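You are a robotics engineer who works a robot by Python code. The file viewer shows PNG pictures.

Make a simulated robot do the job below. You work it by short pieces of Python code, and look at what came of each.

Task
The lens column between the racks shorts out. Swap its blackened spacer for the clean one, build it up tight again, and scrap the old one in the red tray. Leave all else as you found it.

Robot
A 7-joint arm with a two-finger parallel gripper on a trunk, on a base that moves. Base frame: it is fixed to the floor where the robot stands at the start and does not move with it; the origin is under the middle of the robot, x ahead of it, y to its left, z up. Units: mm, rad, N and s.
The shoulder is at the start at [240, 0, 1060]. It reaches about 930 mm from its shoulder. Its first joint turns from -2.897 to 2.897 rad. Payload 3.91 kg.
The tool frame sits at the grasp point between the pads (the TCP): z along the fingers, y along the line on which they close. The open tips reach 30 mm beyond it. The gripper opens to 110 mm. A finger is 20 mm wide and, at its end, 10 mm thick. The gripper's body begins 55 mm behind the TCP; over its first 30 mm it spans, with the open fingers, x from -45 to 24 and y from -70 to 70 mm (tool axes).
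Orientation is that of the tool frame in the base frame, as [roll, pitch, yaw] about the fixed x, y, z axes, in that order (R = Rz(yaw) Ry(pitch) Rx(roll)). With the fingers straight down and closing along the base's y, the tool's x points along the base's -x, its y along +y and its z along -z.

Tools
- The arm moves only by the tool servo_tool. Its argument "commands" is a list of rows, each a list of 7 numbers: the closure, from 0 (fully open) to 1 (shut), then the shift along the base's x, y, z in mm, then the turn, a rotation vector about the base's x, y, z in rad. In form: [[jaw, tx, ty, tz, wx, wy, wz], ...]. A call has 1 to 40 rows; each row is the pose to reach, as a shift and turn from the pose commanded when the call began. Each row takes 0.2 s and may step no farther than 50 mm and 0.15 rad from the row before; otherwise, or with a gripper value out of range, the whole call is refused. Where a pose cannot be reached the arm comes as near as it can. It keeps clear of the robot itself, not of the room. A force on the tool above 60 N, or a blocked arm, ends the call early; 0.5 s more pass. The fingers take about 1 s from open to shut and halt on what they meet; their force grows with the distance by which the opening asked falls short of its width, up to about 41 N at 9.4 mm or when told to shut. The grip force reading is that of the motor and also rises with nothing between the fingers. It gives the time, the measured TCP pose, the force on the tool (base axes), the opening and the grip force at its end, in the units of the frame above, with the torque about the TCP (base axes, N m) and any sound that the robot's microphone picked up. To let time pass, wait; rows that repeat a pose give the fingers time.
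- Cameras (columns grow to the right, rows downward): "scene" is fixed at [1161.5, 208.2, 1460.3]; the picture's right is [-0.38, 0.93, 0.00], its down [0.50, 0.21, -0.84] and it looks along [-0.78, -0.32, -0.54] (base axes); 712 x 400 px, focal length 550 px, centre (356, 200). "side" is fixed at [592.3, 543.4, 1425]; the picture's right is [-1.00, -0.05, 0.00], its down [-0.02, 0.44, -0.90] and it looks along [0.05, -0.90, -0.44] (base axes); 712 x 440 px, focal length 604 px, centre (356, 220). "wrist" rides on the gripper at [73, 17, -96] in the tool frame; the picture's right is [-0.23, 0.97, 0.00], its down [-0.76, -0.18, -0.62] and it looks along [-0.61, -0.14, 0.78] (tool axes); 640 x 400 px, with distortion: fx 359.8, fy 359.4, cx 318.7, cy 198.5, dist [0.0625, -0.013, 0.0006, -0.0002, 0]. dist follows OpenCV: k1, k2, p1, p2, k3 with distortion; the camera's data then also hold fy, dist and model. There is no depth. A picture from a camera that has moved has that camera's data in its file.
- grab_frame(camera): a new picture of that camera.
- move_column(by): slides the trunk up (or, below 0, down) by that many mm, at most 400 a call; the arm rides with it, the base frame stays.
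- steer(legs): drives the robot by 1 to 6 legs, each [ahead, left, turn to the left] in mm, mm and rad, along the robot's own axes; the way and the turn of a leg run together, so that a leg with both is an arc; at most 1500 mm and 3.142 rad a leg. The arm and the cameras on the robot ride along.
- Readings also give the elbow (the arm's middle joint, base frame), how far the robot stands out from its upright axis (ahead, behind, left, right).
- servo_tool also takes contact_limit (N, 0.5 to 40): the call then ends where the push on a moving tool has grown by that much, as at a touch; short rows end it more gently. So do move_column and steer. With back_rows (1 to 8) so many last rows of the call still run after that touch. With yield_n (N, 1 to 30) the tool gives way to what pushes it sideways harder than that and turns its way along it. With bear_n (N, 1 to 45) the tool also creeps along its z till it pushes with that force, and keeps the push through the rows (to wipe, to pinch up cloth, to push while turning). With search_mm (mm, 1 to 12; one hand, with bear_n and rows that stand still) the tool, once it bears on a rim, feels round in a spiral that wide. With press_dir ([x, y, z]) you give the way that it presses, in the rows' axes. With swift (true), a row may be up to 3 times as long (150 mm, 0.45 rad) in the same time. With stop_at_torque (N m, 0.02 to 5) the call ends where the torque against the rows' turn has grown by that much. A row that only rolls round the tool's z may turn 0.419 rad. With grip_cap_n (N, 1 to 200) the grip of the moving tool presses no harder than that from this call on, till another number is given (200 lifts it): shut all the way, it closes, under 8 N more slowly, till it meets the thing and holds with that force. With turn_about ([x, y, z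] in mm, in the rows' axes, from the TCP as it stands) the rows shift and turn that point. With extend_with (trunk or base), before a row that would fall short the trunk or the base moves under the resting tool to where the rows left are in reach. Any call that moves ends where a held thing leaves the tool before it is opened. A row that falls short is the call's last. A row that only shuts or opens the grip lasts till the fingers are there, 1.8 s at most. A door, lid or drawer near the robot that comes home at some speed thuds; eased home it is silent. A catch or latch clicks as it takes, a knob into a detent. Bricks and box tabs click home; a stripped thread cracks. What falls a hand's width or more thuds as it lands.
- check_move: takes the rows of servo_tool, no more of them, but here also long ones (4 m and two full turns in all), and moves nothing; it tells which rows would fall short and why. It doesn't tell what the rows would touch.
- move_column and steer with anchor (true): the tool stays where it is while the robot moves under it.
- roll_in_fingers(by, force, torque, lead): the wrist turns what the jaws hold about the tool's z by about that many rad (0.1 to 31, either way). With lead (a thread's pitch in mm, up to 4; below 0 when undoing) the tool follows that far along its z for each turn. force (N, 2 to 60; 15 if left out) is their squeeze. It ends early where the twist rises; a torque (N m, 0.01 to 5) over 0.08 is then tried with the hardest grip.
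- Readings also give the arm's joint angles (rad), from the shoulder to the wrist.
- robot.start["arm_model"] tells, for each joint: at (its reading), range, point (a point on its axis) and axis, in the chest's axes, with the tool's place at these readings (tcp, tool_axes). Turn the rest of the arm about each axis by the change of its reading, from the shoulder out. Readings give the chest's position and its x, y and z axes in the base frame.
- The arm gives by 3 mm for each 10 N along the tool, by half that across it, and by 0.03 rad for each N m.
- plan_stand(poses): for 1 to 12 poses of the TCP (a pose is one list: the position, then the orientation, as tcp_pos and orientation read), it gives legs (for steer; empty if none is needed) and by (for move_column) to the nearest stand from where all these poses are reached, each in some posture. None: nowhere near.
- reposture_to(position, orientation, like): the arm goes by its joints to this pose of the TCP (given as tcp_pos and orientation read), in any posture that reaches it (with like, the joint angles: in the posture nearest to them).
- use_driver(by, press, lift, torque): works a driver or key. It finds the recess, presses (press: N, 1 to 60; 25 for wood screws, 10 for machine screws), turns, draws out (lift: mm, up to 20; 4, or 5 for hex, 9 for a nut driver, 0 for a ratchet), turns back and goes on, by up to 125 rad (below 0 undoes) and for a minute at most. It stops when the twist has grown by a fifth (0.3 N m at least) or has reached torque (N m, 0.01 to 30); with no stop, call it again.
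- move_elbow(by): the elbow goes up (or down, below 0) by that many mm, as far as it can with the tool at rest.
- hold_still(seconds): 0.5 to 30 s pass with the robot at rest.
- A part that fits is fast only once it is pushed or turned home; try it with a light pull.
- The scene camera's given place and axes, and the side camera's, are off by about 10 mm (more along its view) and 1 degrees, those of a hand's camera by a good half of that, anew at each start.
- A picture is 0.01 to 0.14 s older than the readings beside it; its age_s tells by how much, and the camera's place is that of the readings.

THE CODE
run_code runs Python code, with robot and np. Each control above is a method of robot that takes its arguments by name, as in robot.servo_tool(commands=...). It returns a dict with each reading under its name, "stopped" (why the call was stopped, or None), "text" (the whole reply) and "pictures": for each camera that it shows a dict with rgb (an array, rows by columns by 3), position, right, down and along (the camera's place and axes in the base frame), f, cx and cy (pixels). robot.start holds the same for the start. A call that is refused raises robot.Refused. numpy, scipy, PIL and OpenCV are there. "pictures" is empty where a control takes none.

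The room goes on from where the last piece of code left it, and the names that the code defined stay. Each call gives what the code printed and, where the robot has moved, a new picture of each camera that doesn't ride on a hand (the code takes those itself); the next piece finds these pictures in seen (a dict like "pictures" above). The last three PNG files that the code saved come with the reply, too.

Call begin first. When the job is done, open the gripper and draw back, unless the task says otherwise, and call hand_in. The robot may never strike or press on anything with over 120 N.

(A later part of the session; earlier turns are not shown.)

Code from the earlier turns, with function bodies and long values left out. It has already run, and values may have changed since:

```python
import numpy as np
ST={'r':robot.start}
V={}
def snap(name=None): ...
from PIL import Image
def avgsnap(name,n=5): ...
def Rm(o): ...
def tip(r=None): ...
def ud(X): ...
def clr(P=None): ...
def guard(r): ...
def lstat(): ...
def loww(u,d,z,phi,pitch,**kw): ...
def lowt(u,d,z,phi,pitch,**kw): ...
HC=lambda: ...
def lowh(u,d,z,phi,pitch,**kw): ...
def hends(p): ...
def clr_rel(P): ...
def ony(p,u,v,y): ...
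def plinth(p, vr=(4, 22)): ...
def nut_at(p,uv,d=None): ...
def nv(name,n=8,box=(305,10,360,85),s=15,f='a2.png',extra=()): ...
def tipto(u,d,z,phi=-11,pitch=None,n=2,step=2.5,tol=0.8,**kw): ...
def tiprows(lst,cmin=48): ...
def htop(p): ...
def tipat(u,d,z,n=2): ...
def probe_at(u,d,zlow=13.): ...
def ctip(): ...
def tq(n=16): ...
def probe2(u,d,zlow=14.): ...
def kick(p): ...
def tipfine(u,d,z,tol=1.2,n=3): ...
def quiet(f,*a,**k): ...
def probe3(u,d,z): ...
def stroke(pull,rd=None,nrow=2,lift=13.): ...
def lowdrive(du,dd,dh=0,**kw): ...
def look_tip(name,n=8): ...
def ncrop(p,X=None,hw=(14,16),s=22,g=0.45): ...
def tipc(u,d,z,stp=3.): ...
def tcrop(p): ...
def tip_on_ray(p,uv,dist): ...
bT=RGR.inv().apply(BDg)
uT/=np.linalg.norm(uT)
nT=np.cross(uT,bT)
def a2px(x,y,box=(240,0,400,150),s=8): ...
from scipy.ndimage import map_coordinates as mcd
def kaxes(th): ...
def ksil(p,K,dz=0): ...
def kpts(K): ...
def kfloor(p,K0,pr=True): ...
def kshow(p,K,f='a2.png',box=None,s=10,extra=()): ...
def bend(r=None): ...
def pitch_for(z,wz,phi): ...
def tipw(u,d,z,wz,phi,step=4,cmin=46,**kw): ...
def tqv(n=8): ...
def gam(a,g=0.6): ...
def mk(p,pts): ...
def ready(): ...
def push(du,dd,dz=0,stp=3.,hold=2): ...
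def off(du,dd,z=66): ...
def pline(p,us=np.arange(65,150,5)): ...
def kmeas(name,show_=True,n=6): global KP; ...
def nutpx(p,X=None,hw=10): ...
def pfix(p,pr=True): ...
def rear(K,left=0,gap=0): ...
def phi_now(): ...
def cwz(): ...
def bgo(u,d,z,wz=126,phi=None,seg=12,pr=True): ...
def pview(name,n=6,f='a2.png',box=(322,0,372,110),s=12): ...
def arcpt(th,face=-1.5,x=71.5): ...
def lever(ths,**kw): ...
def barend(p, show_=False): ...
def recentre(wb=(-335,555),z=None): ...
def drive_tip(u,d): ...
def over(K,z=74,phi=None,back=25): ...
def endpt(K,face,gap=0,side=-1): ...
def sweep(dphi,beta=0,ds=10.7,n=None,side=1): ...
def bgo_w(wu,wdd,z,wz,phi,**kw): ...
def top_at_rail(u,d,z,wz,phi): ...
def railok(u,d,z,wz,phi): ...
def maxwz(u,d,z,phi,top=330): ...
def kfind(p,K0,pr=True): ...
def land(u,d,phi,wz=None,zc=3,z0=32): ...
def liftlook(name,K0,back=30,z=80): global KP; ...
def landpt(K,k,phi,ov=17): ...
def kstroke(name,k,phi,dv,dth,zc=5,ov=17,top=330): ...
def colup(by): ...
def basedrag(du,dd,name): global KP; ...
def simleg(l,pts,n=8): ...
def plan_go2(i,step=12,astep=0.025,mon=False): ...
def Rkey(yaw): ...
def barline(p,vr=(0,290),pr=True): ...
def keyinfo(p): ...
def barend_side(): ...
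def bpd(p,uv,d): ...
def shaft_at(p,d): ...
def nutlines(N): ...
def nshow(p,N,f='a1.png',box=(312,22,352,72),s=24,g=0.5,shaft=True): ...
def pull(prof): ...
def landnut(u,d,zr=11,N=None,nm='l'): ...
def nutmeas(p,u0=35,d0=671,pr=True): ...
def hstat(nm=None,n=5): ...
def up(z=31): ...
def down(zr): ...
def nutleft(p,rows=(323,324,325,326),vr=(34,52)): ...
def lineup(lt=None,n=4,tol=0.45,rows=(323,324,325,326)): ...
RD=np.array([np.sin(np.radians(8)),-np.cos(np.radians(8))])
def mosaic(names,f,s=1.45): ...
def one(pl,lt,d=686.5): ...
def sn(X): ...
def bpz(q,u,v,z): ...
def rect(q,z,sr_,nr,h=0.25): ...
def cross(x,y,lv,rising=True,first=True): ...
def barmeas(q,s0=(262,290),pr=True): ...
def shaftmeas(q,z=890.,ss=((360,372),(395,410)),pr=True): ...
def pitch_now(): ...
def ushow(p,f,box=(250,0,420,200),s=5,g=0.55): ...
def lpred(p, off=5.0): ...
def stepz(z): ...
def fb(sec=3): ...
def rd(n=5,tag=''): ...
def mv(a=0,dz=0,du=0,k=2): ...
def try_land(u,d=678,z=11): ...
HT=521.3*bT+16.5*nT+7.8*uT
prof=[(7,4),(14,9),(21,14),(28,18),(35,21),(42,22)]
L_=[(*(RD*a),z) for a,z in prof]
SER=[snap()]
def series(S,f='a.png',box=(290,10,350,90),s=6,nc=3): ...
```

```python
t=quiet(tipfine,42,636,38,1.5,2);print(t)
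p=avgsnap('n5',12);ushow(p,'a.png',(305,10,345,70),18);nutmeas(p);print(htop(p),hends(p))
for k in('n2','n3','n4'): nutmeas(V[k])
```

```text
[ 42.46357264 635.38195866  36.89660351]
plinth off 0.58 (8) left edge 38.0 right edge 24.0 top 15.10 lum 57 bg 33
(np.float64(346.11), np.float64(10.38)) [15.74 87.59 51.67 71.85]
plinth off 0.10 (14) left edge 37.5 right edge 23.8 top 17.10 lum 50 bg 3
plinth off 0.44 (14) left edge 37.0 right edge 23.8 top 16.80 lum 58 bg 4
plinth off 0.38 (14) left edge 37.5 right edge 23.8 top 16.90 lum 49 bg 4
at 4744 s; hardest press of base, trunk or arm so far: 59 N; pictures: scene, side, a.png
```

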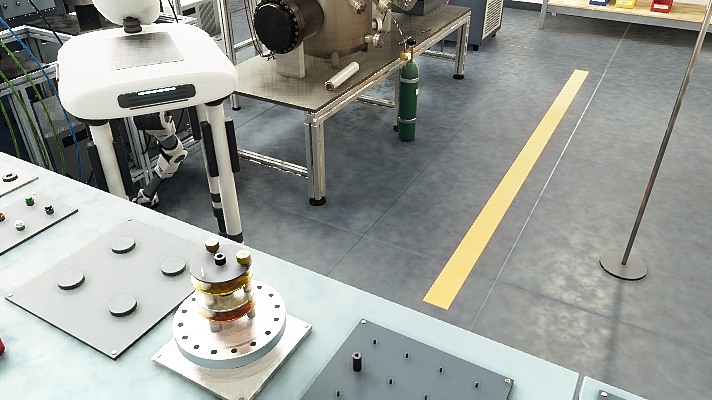

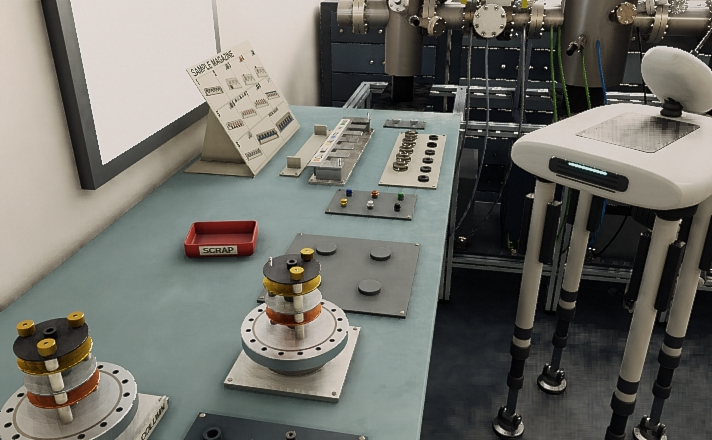

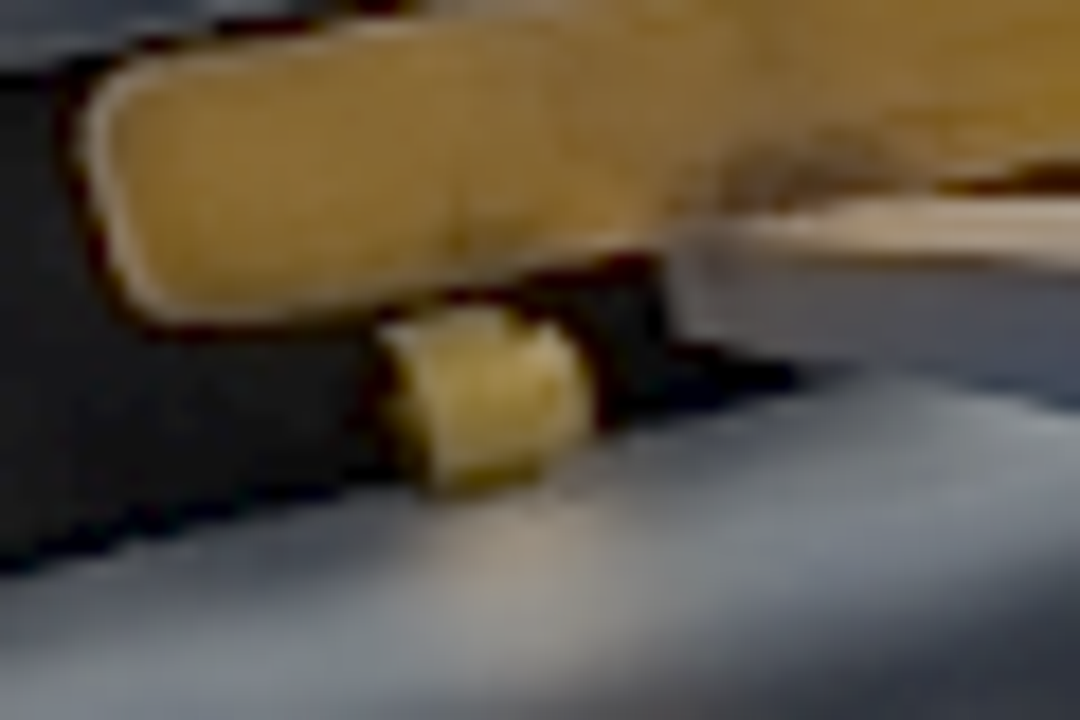

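```python
quiet(tipc,46,606,38);lstat()
def nutviews(c,n=4):
    out=[]
    for i in range(n):
        quiet(tipc,c[0]+(i%2)*2.5,c[1],c[2]+(i//2)*3.5);p=avgsnap('nv%d'%i,8);nutmeas(p)
nutviews((46,604,50));ushow(V['nv3'],'a.png',(295,5,345,70),16);ushow(V['nv3'],'b.png',(270,0,400,170),7)
```

```text
Traceback (most recent call last):
  File "code504", line 1, in <module>
    quiet(tipc,46,606,38);lstat()
    ~~~~~^^^^^^^^^^^^^^^^
  File "code270", line 13, in quiet
    with contextlib.redirect_stdout(b): return f(*a,**k)
                                               ~^^^^^^^^
  File "code291", line 3, in tipc
    return tiprows([tuple(e*(i+1)/k) for i in range(k)]+[tuple(e)]*2,cmin=44.5)
  File "code261", line 8, in tiprows
    if clr(P)<cmin: raise Halt('clearance %.0f'%clr(P))
                    ^^^^^^^^^^^^^^^^^^^^^^^^^^^^^^^^^^^
Halt: clearance 44
at 4744 s; hardest press of base, trunk or arm so far: 59 N; pictures: none, as the robot has not moved
```

```python
lstat()
quiet(tipc,40,655,35);lstat()
if clr()>=49: r=lowdrive(5,-62,contact_limit=15)
```

```text
q [ 0.39  0.8  -2.24  0.9  -1.53 -0.82 -1.85] h 684.5 clr 46 base [ 399. -628.] el [  62. -290.  417.] wr [110.  -80.8 125.3] phi -9.78 pitch -7.64 tip [ 42.5 635.4  36.9]
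q [ 0.3   0.79 -2.2   0.8  -1.54 -0.81 -1.79] h 684.5 clr 47 base [ 399. -628.] el [  77. -273.  417.] wr [106.5 -61.4 124.9] phi -9.74 pitch -7.72 tip [ 39.4 654.7  35.3]
at 4746 s; hardest press of base, trunk or arm so far: 59 N; pictures: scene, side
```

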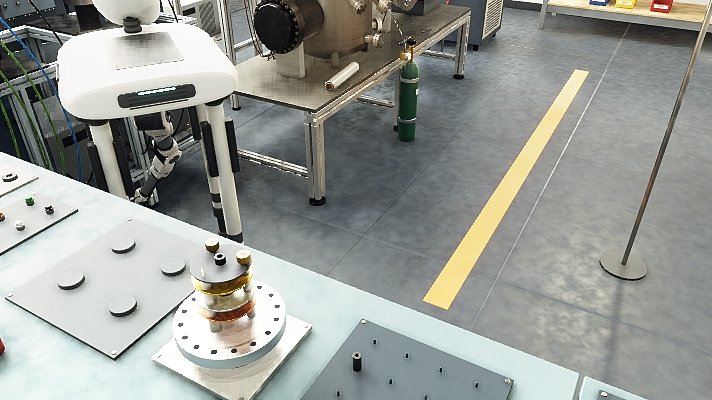

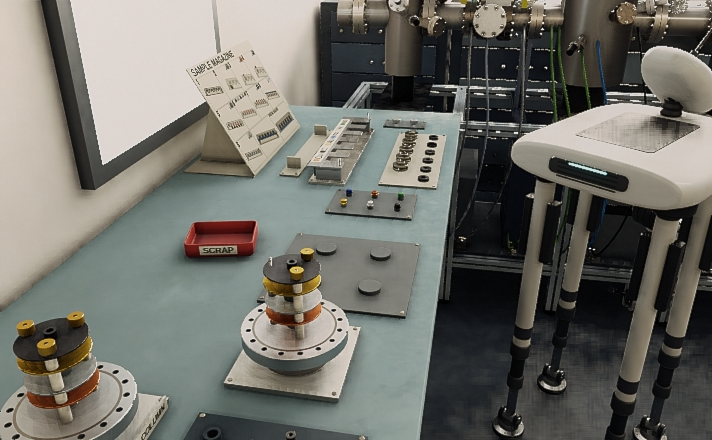

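```python
for i,c in enumerate([(40,660,36),(37,664,36),(41,668,35),(36,671,35)]):
    quiet(tipc,*c);p=avgsnap('nv%d'%i,8);print(ud(tip()).round(1),end=' ');nutmeas(p)
ushow(V['nv3'],'a.png',(305,10,345,70),18);lstat()
```

```text
[ 38.3 659.4  34.7] plinth off 0.21 (9) left edge 38.0 right edge 24.2 top 15.90 lum 62 bg 22
[ 37.7 663.7  34.2] plinth off 0.54 (11) left edge 36.0 right edge 22.5 top 16.30 lum 63 bg 6
[ 40.5 668.3  35.1] plinth off 0.01 (13) left edge 35.8 right edge 21.8 top 16.30 lum 52 bg 5
[ 34.5 669.2  37.1] plinth off 0.16 (11) left edge 37.0 right edge 23.5 top 16.90 lum 72 bg 3
q [ 0.22  0.79 -2.17  0.71 -1.54 -0.8  -1.73] h 684.5 clr 49 base [ 399. -628.] el [  90. -259.  417.] wr [103.5 -46.6 126.9] phi -9.89 pitch -7.75 tip [ 34.5 669.2  37.1]
at 4750 s; hardest press of base, trunk or arm so far: 59 N; pictures: scene, side, a.png
```

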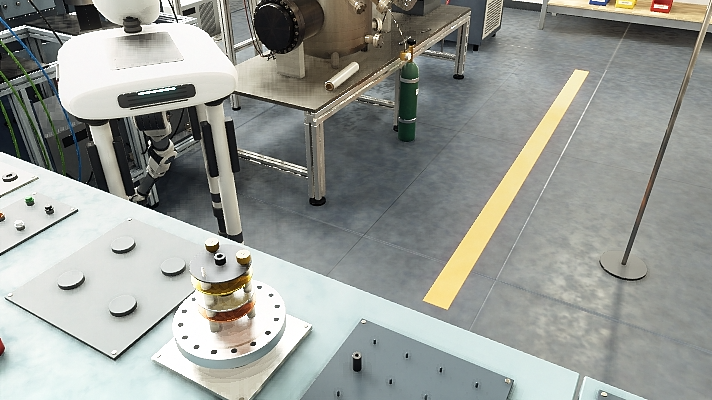

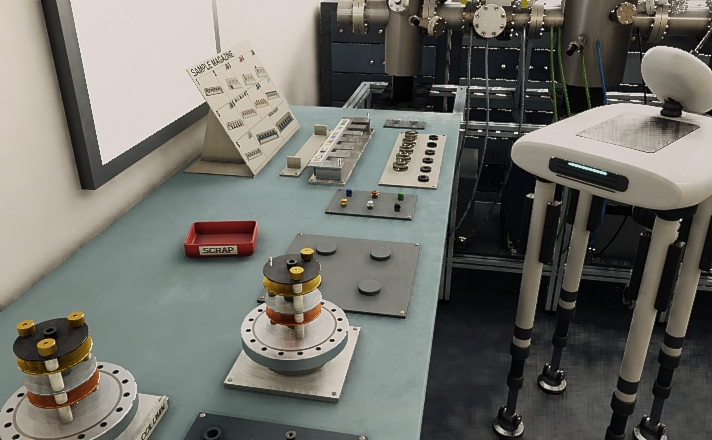

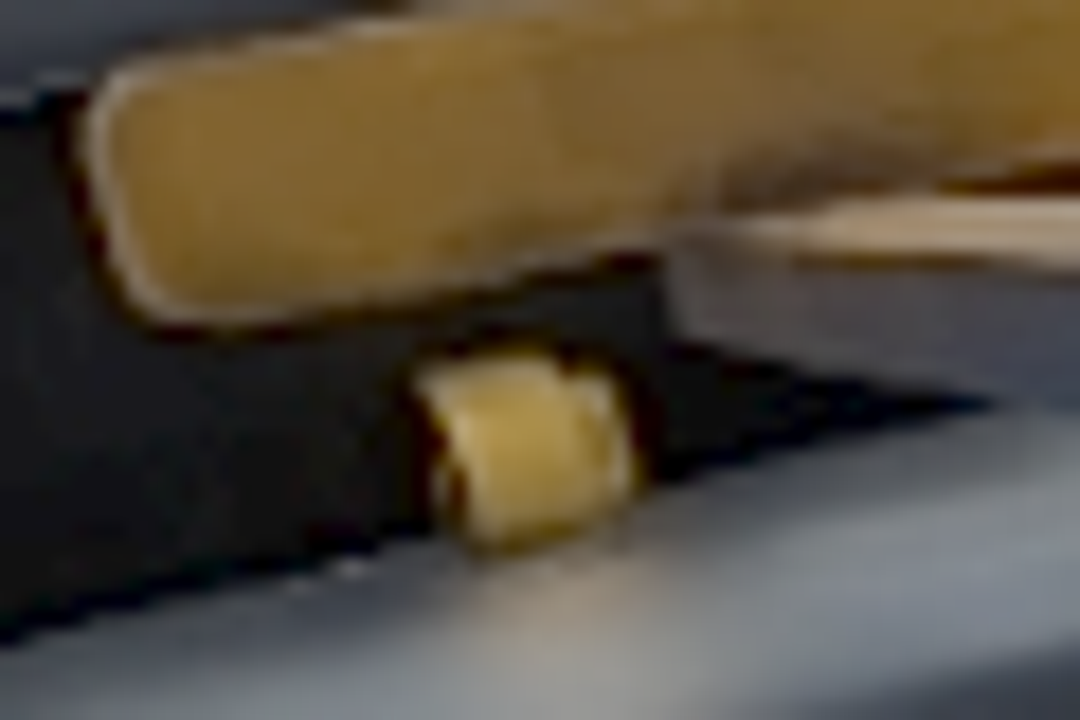

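```python
def try_land(u,d=678,z=8,n=10):
    quiet(up,30);t=quiet(tipfine,u,d,30,1.5,2);a=tqv(n);ha=htop(avgsnap('ta',8))[0]
    quiet(down,z)
    if ud(tip())[2]>z+2: mv(0,-3)
    b=tqv(n);hb=htop(avgsnap('t',8))[0]
    print('u',u,'above',t.round(1),'tip',ud(tip()).round(1),'dT %.3f'%(b-a)[0],'dh %.2f'%(hb-ha),hends(V['t'])[2:],'clr %.0f'%clr());return (b-a)[0],hb-ha
try_land(35,660)
```

```text
u 35 above [ 34.6 660.   29.3] tip [ 35.6 659.9   7.6] dT -0.025 dh -0.20 [51.6  71.45] clr 49
at 4764 s; hardest press of base, trunk or arm so far: 59 N; pictures: scene, side
```

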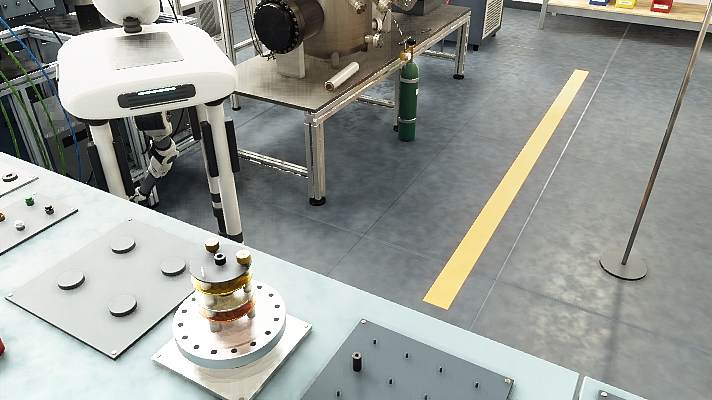

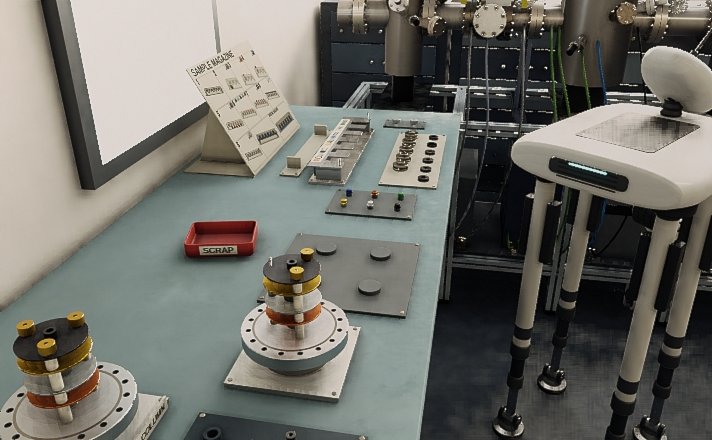

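```python
print('down',tqv(30),htop(avgsnap('t',10)));ushow(V['t'],'a.png',(300,5,370,95),12)
quiet(up,30);print('up',tqv(30),htop(avgsnap('ta',10)),ud(tip()).round(1))
quiet(tipc,36,668,35);p=avgsnap('nv0',10);nutmeas(p)
```

```text
down [0.47  0.003 0.429] (np.float64(346.12), np.float64(10.4))
up [0.469 0.    0.257] (np.float64(346.26), np.float64(10.38)) [ 36.7 659.3  28.6]
plinth off 0.81 (8) left edge 37.5 right edge 24.0 top 15.90 lum 60 bg 29
at 4797 s; hardest press of base, trunk or arm so far: 59 N; pictures: scene, side, a.png
```

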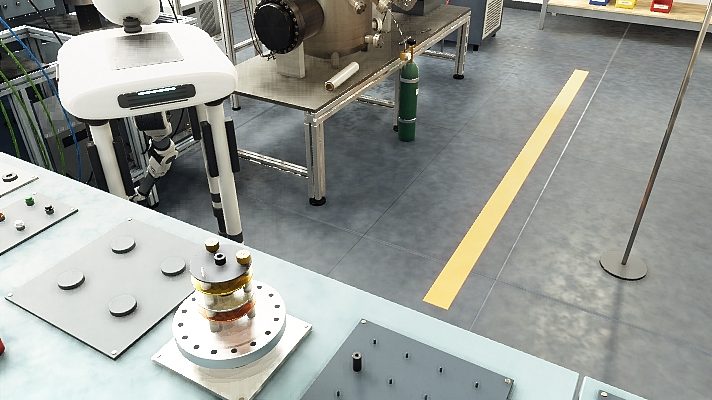

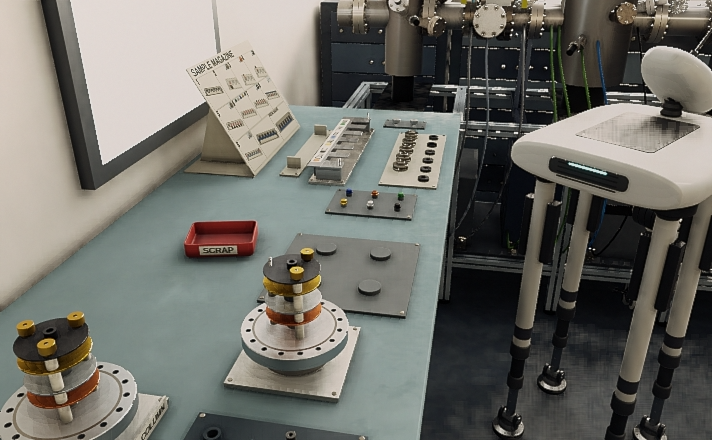

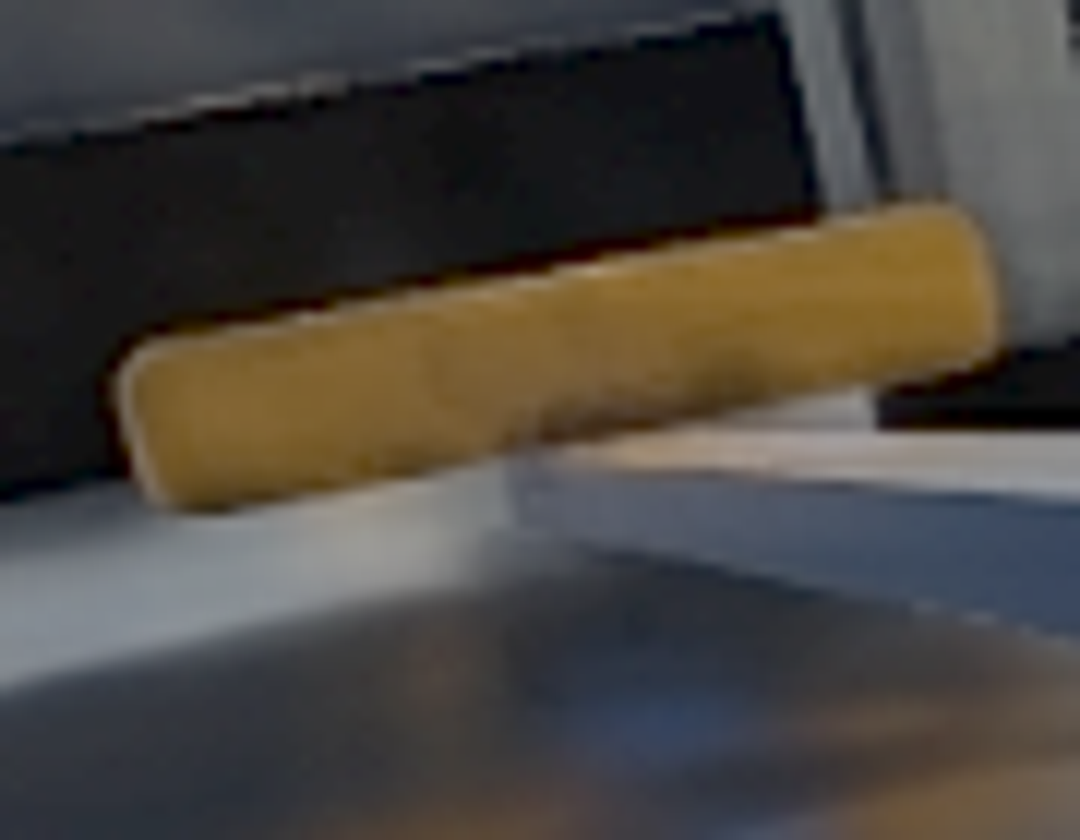

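```python
dT,dh=try_land(33.5,679,z=8)
H0=htop(V['ta'])[0]
if dh>0.35:
    for i in range(10):
        mv(3);t=tqv(12);p=avgsnap('s%d'%i,8);h=htop(p)[0]-H0;print(i,'tip',ud(tip()).round(1),'dT %.3f dh %.2f'%(t[0]-0.469,h),hends(p)[2:])
        if h<0.15 and t[0]>0.458: break
```

```text
u 33.5 above [ 33.  679.8  30.4] tip [ 35.4 679.5   2.7] dT -0.030 dh 1.03 [51.73 72.04] clr 49
0 tip [ 35.4 676.6   2.2] dT -0.031 dh 1.10 [51.34 71.94]
1 tip [ 34.8 673.3   3.3] dT -0.031 dh 1.12 [51.34 71.65]
2 tip [ 36.5 670.7   2. ] dT -0.036 dh 1.29 [51.32 71.55]
3 tip [ 37.3 666.7   4.4] dT -0.033 dh 1.19 [51.26 71.16]
4 tip [ 37.6 664.3   3.2] dT -0.045 dh 1.05 [51.32 70.67]
5 tip [ 38.6 661.8   3.2] dT -0.027 dh 0.65 [51.32 70.96]
6 tip [ 39.5 657.9   1.8] dT -0.005 dh 0.67 [51.26 71.45]
7 tip [ 40.2 654.1   1.7] dT -0.001 dh 0.80 [51.3  71.45]
8 tip [ 39.8 651.6   1.4] dT 0.002 dh 0.78 [51.27 71.35]
9 tip [ 38.8 650.4   2.8] dT 0.003 dh 0.90 [51.18 71.65]
at 4882 s; hardest press of base, trunk or arm so far: 59 N; pictures: scene, side
```

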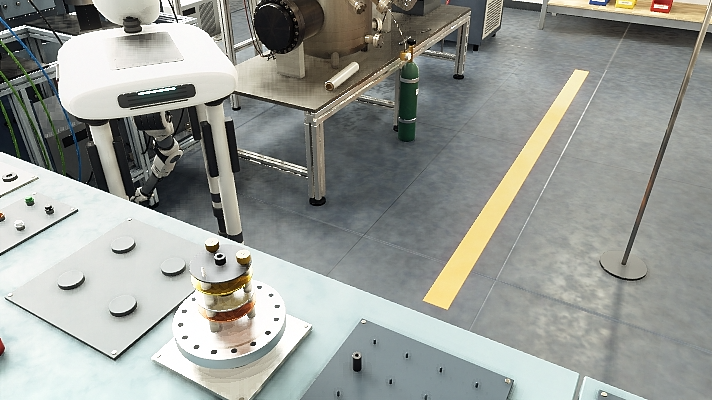

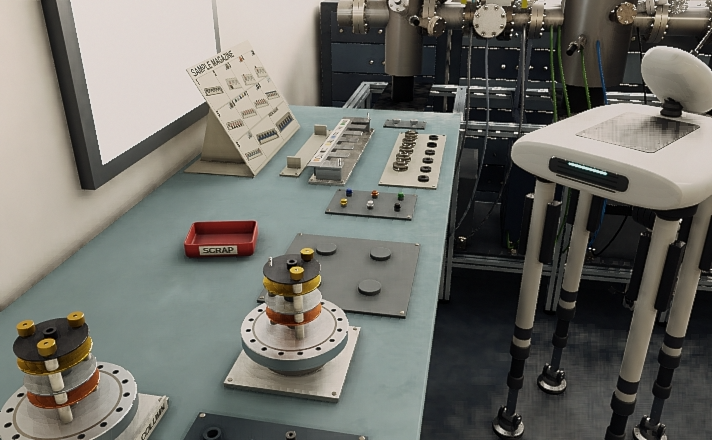

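```python
ushow(V['s9'],'b.png',(300,5,370,95),12)
mv(0,12,k=6);mv(-6,18,k=6);p=avgsnap('t',8);print(ud(tip()).round(1),tqv(10),htop(p),hends(p),H0);ushow(p,'a.png',(300,5,370,95),12);lstat()
```

```text
[ 37.1 653.9  33.2] [0.481 0.004 0.02 ] (np.float64(346.11), np.float64(10.33)) [15.77 87.22 51.49 71.45] 346.17
q [ 0.31  0.79 -2.19  0.8  -1.55 -0.8  -1.78] h 684.5 clr 47 base [ 399. -628.] el [  76. -275.  417.] wr [105.6 -61.7 125.4] phi -9.87 pitch -7.95 tip [ 37.  653.9  33.2]
at 4890 s; hardest press of base, trunk or arm so far: 59 N; pictures: scene, side, b.png, a.png
```

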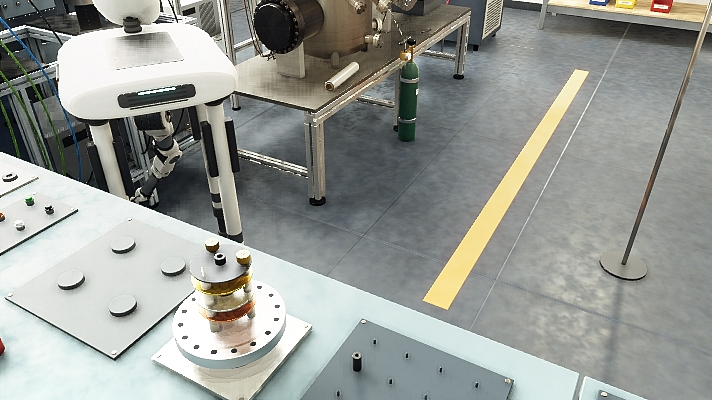

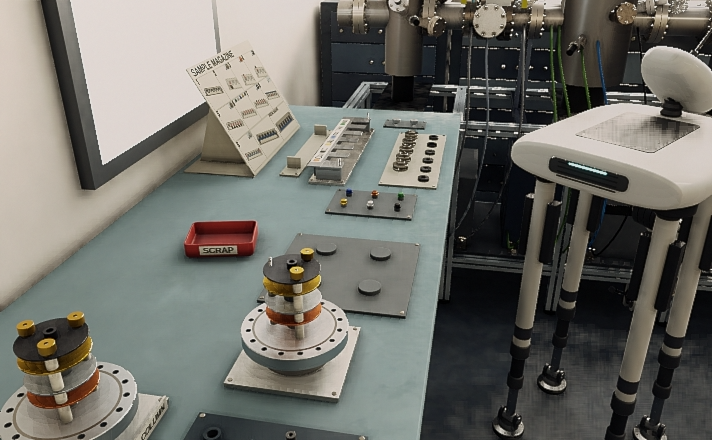

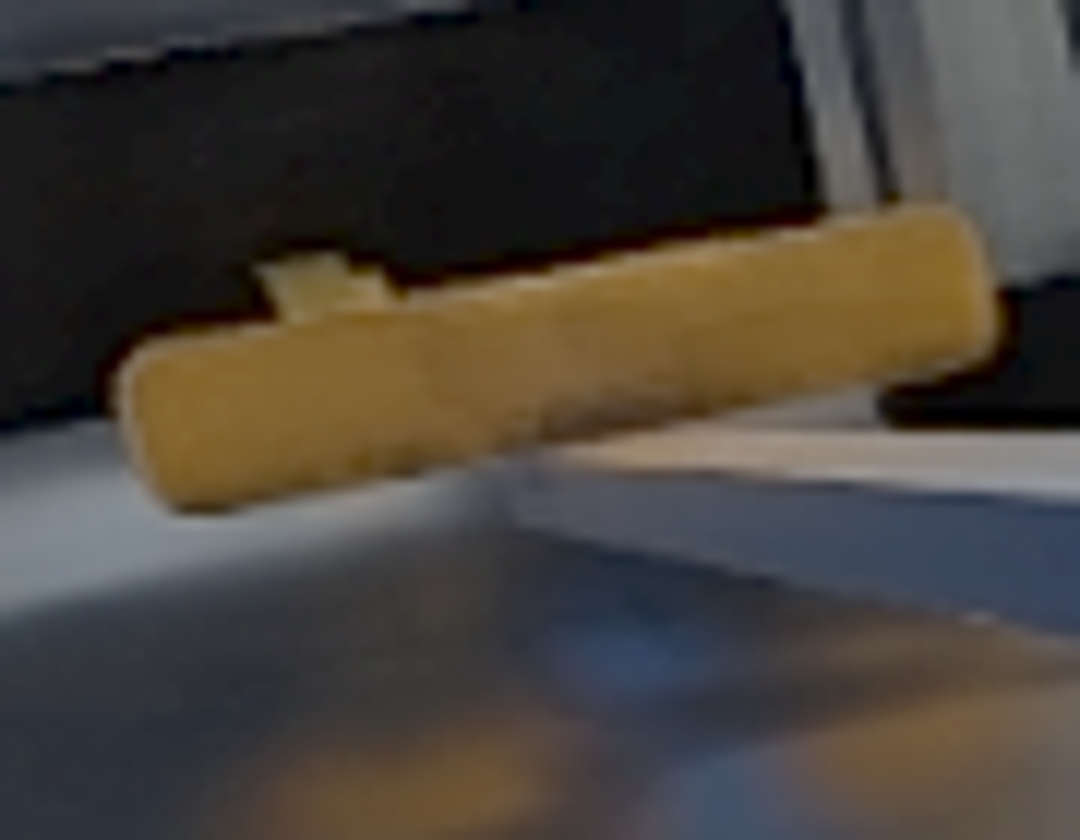

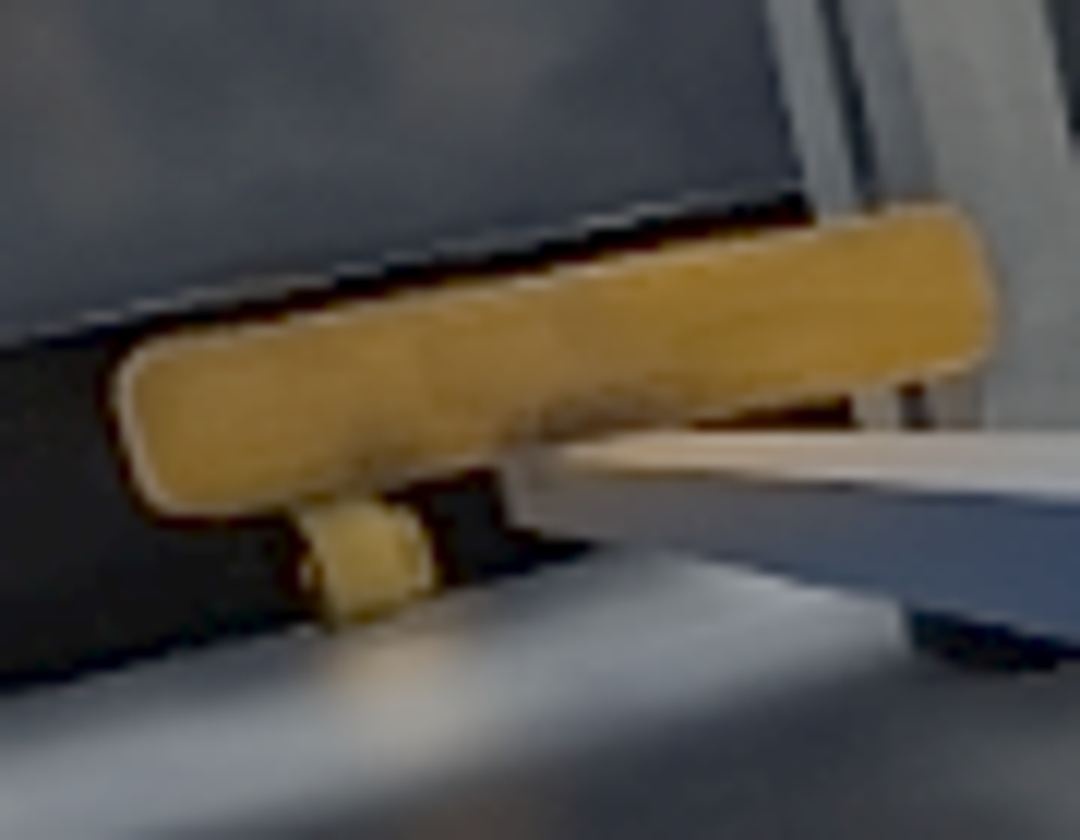

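```python
series([V['s%d'%i] for i in range(10)],'a.png',(330,10,368,56),9,4)
```

```text
at 4890 s; hardest press of base, trunk or arm so far: 59 N; pictures: a.png
```

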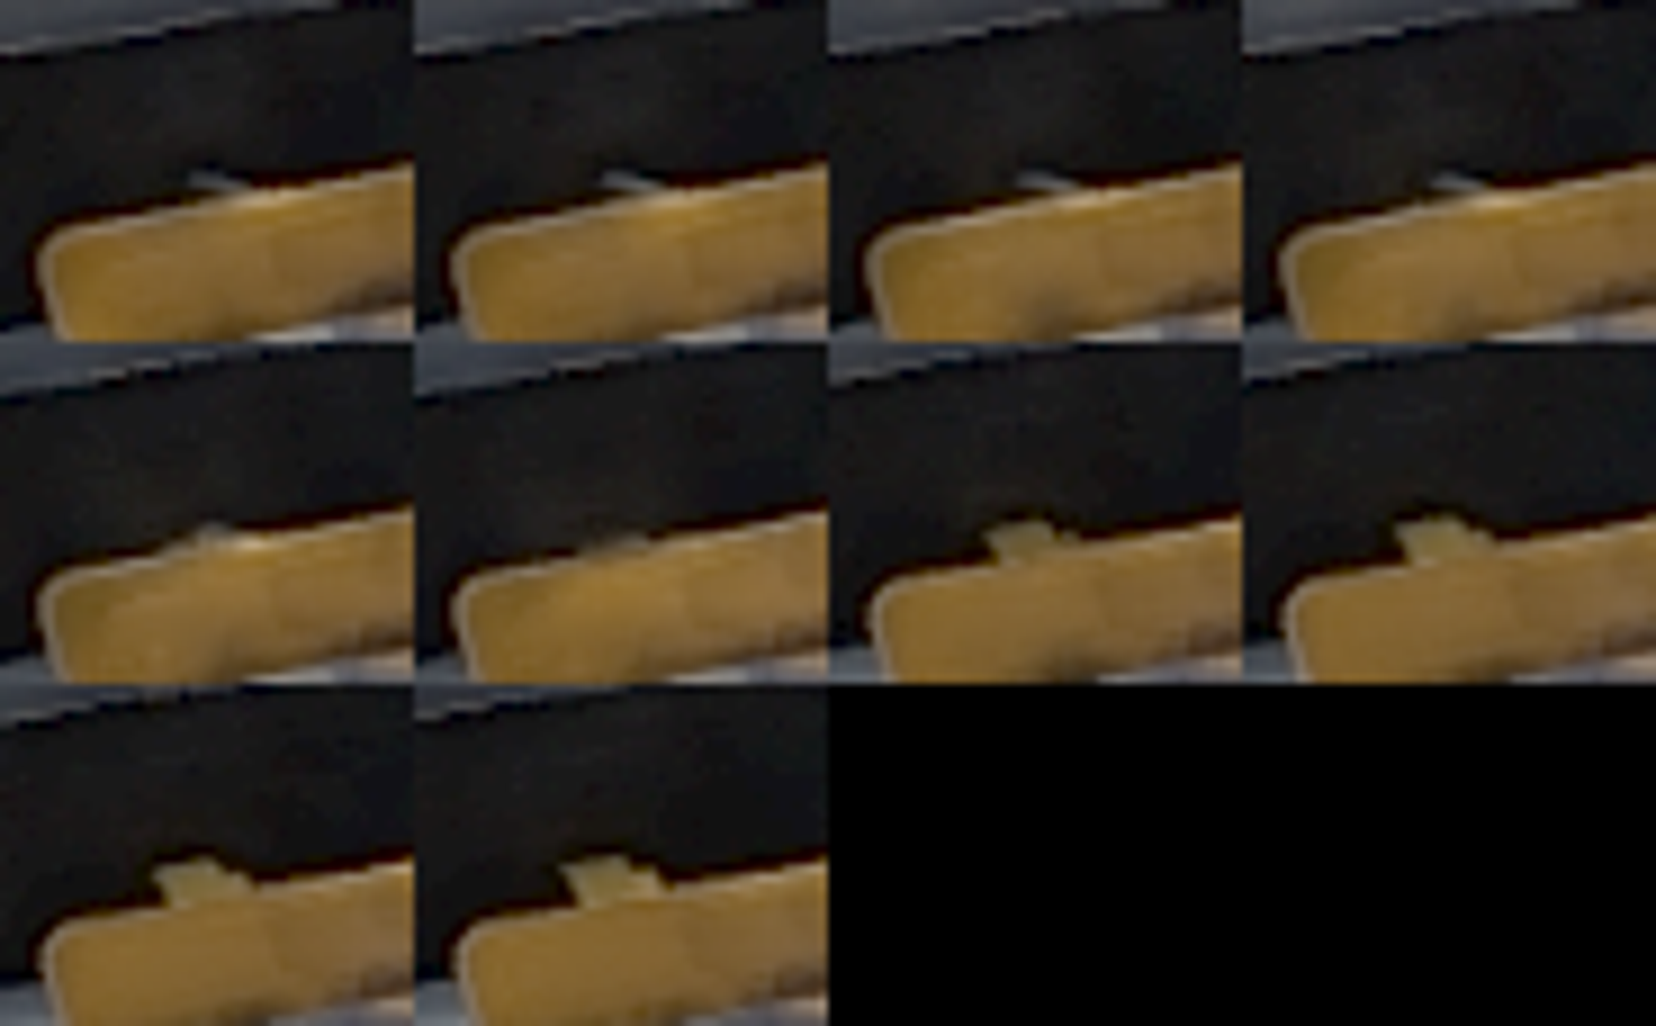

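```python
def edges(p):
    a=p['rgb'].astype(float);g=a.mean(2);Y=a[...,0]-a[...,2];top=[];ov=[]
    for v in range(18,48):
        us=np.arange(338,352,0.05);y=mcd(Y,[np.full(len(us),float(v)),us],order=1);k=np.nonzero(y>18)[0];top.append((v,us[k.max()] if len(k) else np.nan))
        us=np.arange(354,375,0.05);y=mcd(g,[np.full(len(us),float(v)),us],order=1);lv=(np.median(y[:40])+np.median(y[-40:]))/2;k=np.nonzero(y>lv)[0];ov.append((v,us[k.min()]))
    ov=np.array(ov);c=np.polyfit(ov[:,0]-30,ov[:,1],1);return np.array(top),c
for i in range(10):
    p=V['s%d'%i];top,c=edges(p);X=ud(p['tcp']+Rm(p['ori']).apply(HT))
    k=(top[:,0]<24)|(top[:,0]>42);h=np.polyfit(top[k,0]-30,top[k,1],1)
    print(i,X.round(1),'overhang %.2f'%c[1],'handle %.2f'%h[1],'above handle:',np.round(top[8:20,1]-np.polyval(h,top[8:20,0]-30),1),'top-ov %.2f'%(np.mean(top[12:15,1]-0.2*(top[12:15,0]-30))-c[1]))
```

```text
0 [ 35.4 676.6   2.2] overhang 364.85 handle 344.73 above handle: [-0.1 -0.2 -0.2 -0.2 -0.   0.   0.3  0.3  0.3  0.4  0.5  0.6] top-ov -20.05
1 [ 34.8 673.3   3.3] overhang 365.22 handle 344.65 above handle: [-0.   0.  -0.  -0.   0.1  0.3  0.4  0.6  0.5  0.5  0.6  0.7] top-ov -20.34
2 [ 36.5 670.7   2. ] overhang 365.02 handle 344.67 above handle: [0.4 0.4 0.3 0.3 0.5 0.6 0.5 0.6 0.7 0.7 0.7 0.7] top-ov -19.82
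3 [ 37.3 666.7   4.4] overhang 364.97 handle 344.63 above handle: [0.1 0.1 0.2 0.4 0.3 0.4 0.6 0.6 0.6 0.7 0.8 0.8] top-ov -19.92
4 [ 37.6 664.3   3.2] overhang 365.43 handle 344.51 above handle: [-0.2 -0.   0.3  0.4  0.7  1.   1.   1.   0.7  0.7  0.8  0.8] top-ov -20.02
5 [ 38.6 661.8   3.2] overhang 365.31 handle 344.20 above handle: [-0.  -0.1  0.1  0.2  0.3  0.3  0.3  0.4  0.4  0.3  0.2  0.1] top-ov -20.81
6 [ 39.5 657.9   1.8] overhang 366.84 handle 343.82 above handle: [-0.3 -0.1  2.1  2.7  2.9  2.9  3.   2.8  2.4  1.5  1.   0.8] top-ov -20.09
7 [ 40.2 654.1   1.7] overhang 366.91 handle 343.74 above handle: [-0.3 -0.2  3.4  3.5  3.7  3.7  3.7  3.4  2.8  2.   1.7  1.1] top-ov -19.49
8 [ 39.8 651.6   1.4] overhang 367.02 handle 343.70 above handle: [-0.3 -0.3  3.3  3.6  3.5  3.7  3.7  3.4  2.8  2.   1.7  1.3] top-ov -19.69
9 [ 38.8 650.4   2.8] overhang 367.33 handle 343.72 above handle: [-0.2  3.3  3.9  4.   4.   4.1  3.9  3.5  2.7  2.6  2.1  1. ] top-ov -19.61
at 4890 s; hardest press of base, trunk or arm so far: 59 N; pictures: none, as the robot has not moved
```

```python
HT=524.5*bT+16.5*nT+7.8*uT
quiet(tipc,38,652,25);colup(8)
r=tipw(36,662,32,126,-9.6,step=3);r=tipw(33.5,676,31,126,-9.6,step=3);p=avgsnap('t',8);print(htop(p),hends(p));nutmeas(p)
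dT,dh=try_land(33.5,679.5,z=12)
```

```text
q [ 0.34  0.8  -2.21  0.84 -1.53 -0.79 -1.8 ] h 691.3 clr 52 base [ 399. -628.] el [  70. -279.  424.] wr [105.3 -66.9 133. ] phi -9.80 pitch -8.65 tip [ 37.3 650.8  31.5]
q [ 0.25  0.78 -2.19  0.73 -1.55 -0.81 -1.73] h 690.9 clr 50 base [ 399. -628.] el [  87. -267.  421.] wr [102.8 -57.1 125.4] phi -9.82 pitch -8.00 tip [ 34.3 661.6  32.1]
q [ 0.17  0.77 -2.16  0.62 -1.56 -0.81 -1.66] h 691.0 clr 50 base [ 399. -628.] el [ 104. -253.  420.] wr [100.8 -42.9 125. ] phi -9.82 pitch -8.00 tip [ 32.3 675.8  31.7]
(np.float64(346.07), np.float64(10.41)) [15.84 87.39 51.61 71.55]
plinth off 0.08 (7) left edge 37.2 right edge 23.5 top 16.90 lum 52 bg 31
u 33.5 above [ 33.6 680.1  31. ] tip [ 34.9 678.8   9.3] dT -0.043 dh 0.40 [51.66 71.85] clr 50
at 4909 s; hardest press of base, trunk or arm so far: 59 N; pictures: scene, side
```

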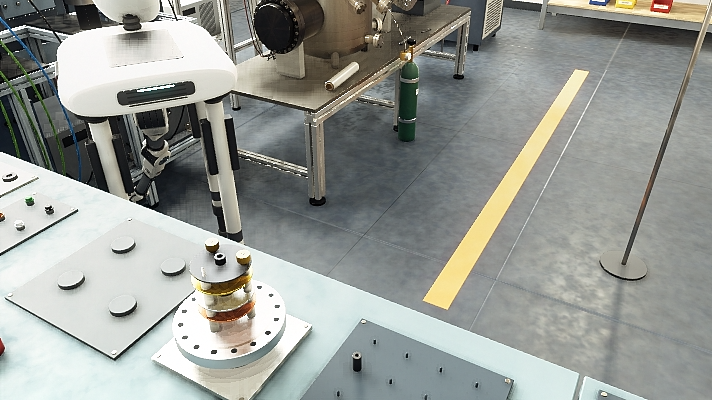

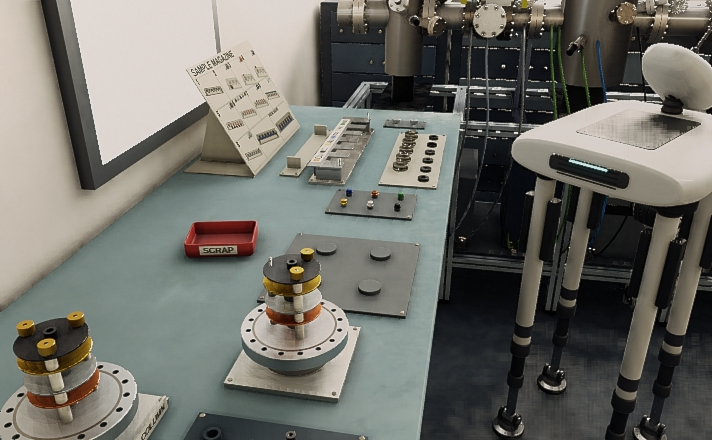

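```python
H0=htop(V['ta'])[0]
for i in range(5):
    mv(-0.4,2.5);z=ud(tip())[2];print(ctip().round(1),ud(tip()).round(1))
    if z>12.5: break
t=tqv(16);print('dT %.3f dh %.2f'%(t[0]-0.472,htop(avgsnap('t',8))[0]-H0))
if t[0]<0.458:
    prof=[(12,7),(28,15),(44,19),(52,20)]
    L_=[(*(RD*a),z) for a,z in prof];c0=ST['r']['clock'];quiet(tiprows,L_,cmin=44.5);print(ud(tip()).round(1),ST['r']['clock']-c0)
    SER=[snap()]
    for i in range(8):
        r=robot.hold_still(seconds=0.5);ST['r']=r;SER.append(snap())
    series(SER,box=(300,10,345,70),s=9)
```

```text
[ 33.4 679.9  12.9] [ 34.8 679.1   9.8]
[ 33.4 680.3  15.4] [ 34.  679.8  11.4]
[ 33.3 680.7  17.9] [ 34.7 680.3  15.7]
dT 0.009 dh 0.13
at 4920 s; hardest press of base, trunk or arm so far: 59 N; pictures: scene, side
```

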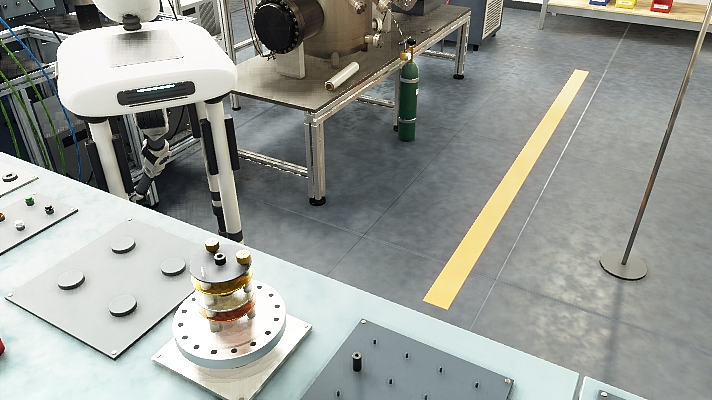

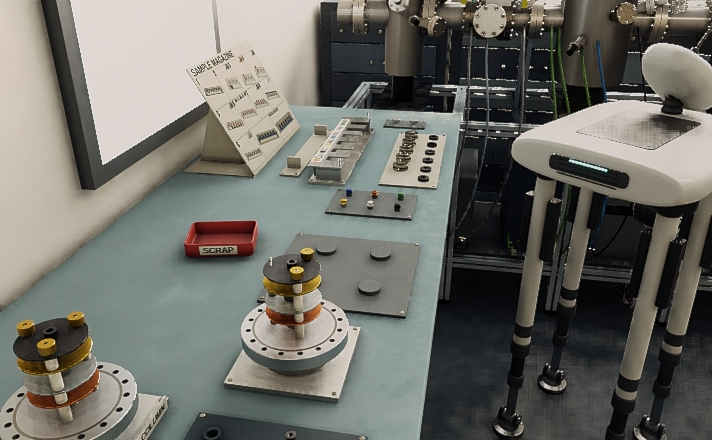

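```python
for i in range(5):
    mv(0,-2.5);z=ud(tip())[2];print(ctip().round(1),ud(tip()).round(1))
    if z<12: break
t=tqv(16);print('dT %.3f dh %.2f'%(t[0]-0.472,htop(avgsnap('t',8))[0]-H0))
if t[0]<0.458:
    need=14.5-z+(z-ctip()[2])+2.2   # lift to order before the tip comes free
    prof=[(7,need*0.5),(15,need),(25,need+7),(36,need+13),(44,min(need+17,35-ctip()[2]))];print(prof)
    L_=[(*(RD*a),z_) for a,z_ in prof];c0=ST['r']['clock'];quiet(tiprows,L_,cmin=44.5);print(ud(tip()).round(1),ST['r']['clock']-c0)
    SER=[snap()]
    for i in range(8):
        r=robot.hold_still(seconds=0.5);ST['r']=r;SER.append(snap())
    series(SER,box=(300,10,345,70),s=9)
```

```text
[ 33.3 680.7  15.4] [ 33.9 679.9  14.2]
[ 33.3 680.7  12.9] [ 36.1 680.9  13.3]
[ 33.3 680.7  10.4] [ 33.8 680.4   9.3]
dT -0.044 dh 0.46
[(7, np.float64(3.151680657112023)), (15, np.float64(6.303361314224046)), (25, np.float64(13.303361314224045)), (36, np.float64(19.303361314224045)), (44, np.float64(23.303361314224045))]
[ 40.8 637.1  34.5] 1.3999999999996362
at 4937 s; hardest press of base, trunk or arm so far: 59 N; pictures: scene, side, a.png
```

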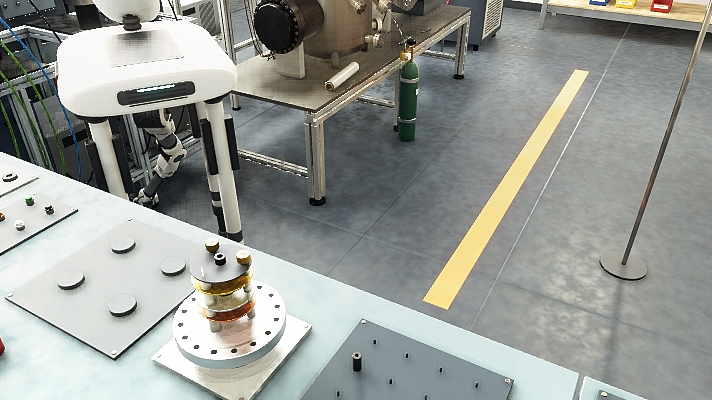

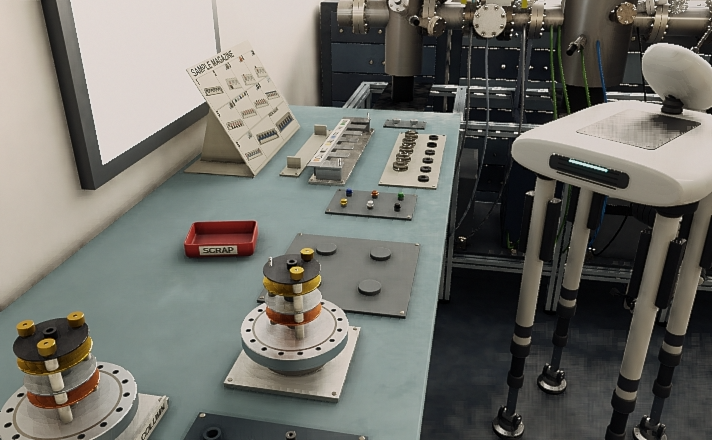

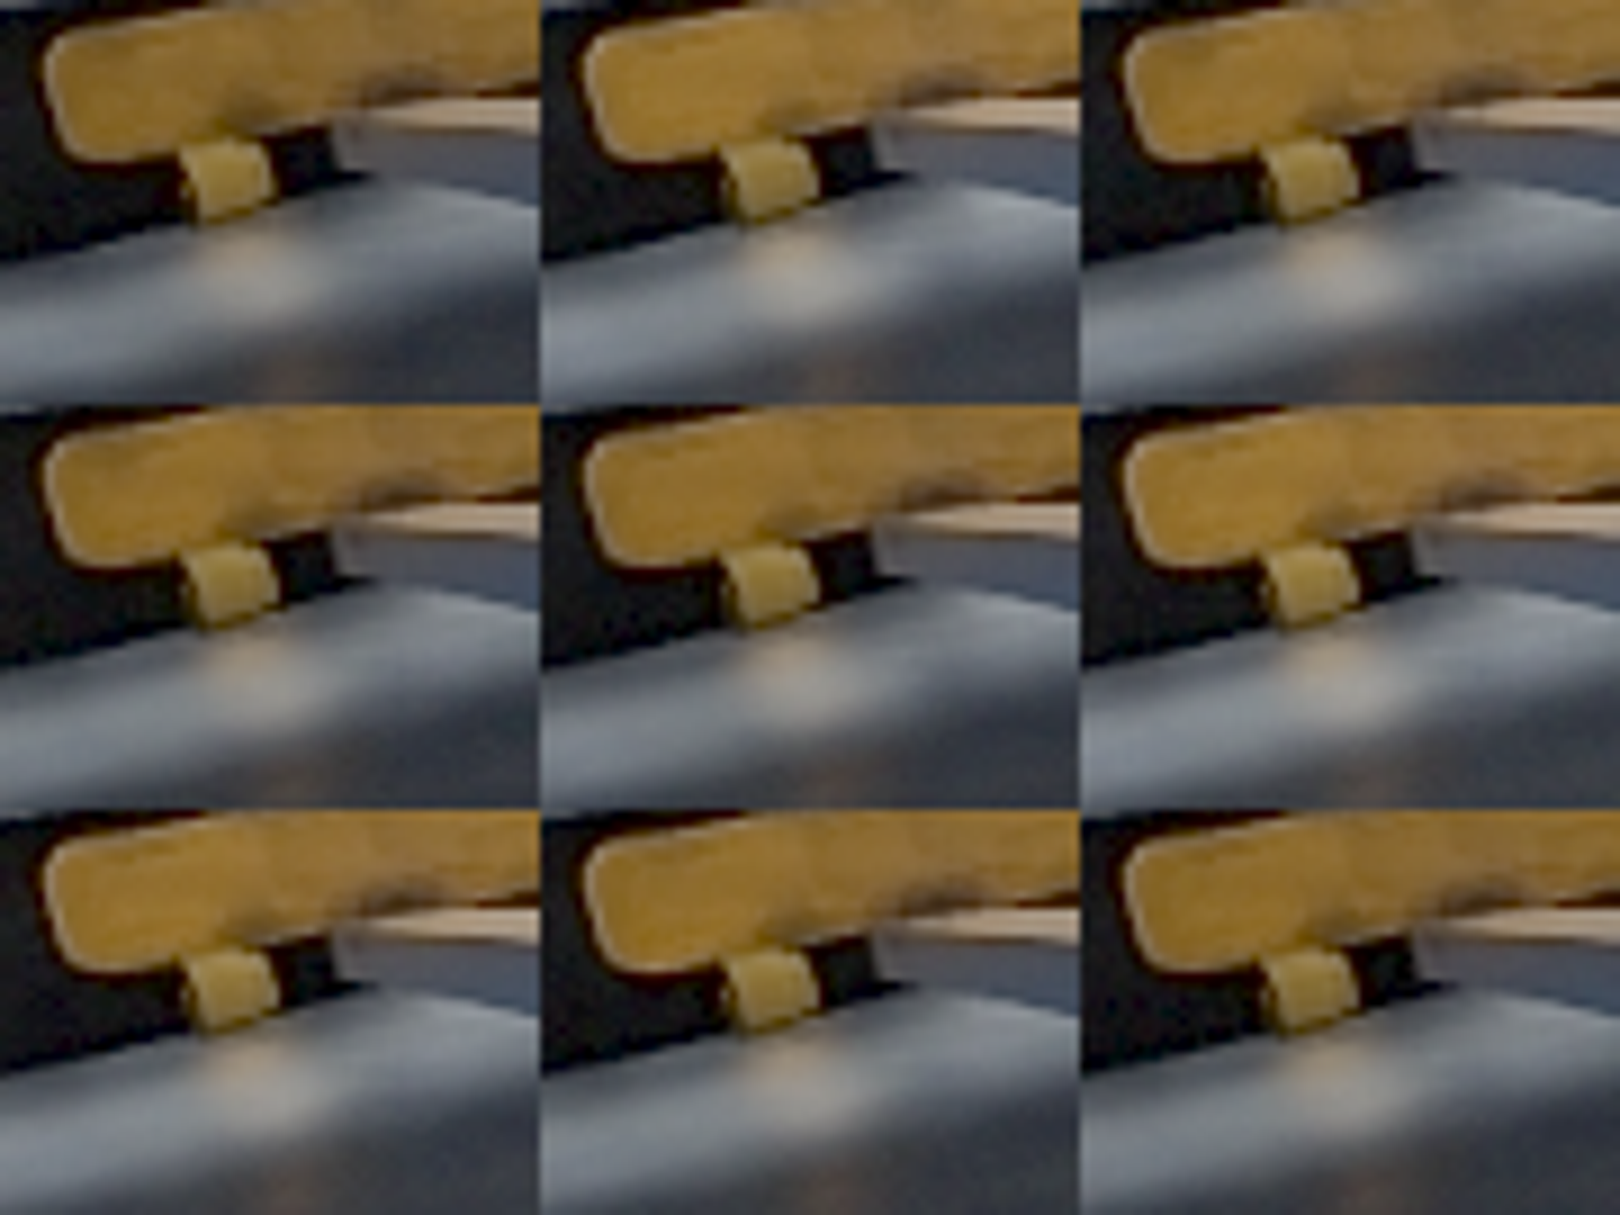

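```python
def clean(cs=((36,667,36.5),(34,671,37),(37,674,36.5))):
    for i,c in enumerate(cs):
        quiet(tipfine,*c,1.5,2);p=avgsnap('nv%d'%i,8);print(ud(tip()).round(1),end=' ');nutmeas(p)
clean();print(hends(V['nv2']));ushow(V['nv2'],'a.png',(305,10,345,70),18)
```

```text
[ 35.4 667.2  39. ] plinth off 0.27 (13) left edge 38.5 right edge 25.0 top 17.40 lum 51 bg 4
[ 33.6 671.5  35.7] plinth off 1.23 (10) left edge 39.8 right edge 25.8 top 17.10 lum 49 bg 6
[ 36.3 673.5  35.1] plinth off -2.53 (12) left edge 36.8 right edge 23.2 top 23.60 lum 23 bg 10
[15.48 87.23 51.35 71.75]
at 4943 s; hardest press of base, trunk or arm so far: 59 N; pictures: scene, side, a.png
```

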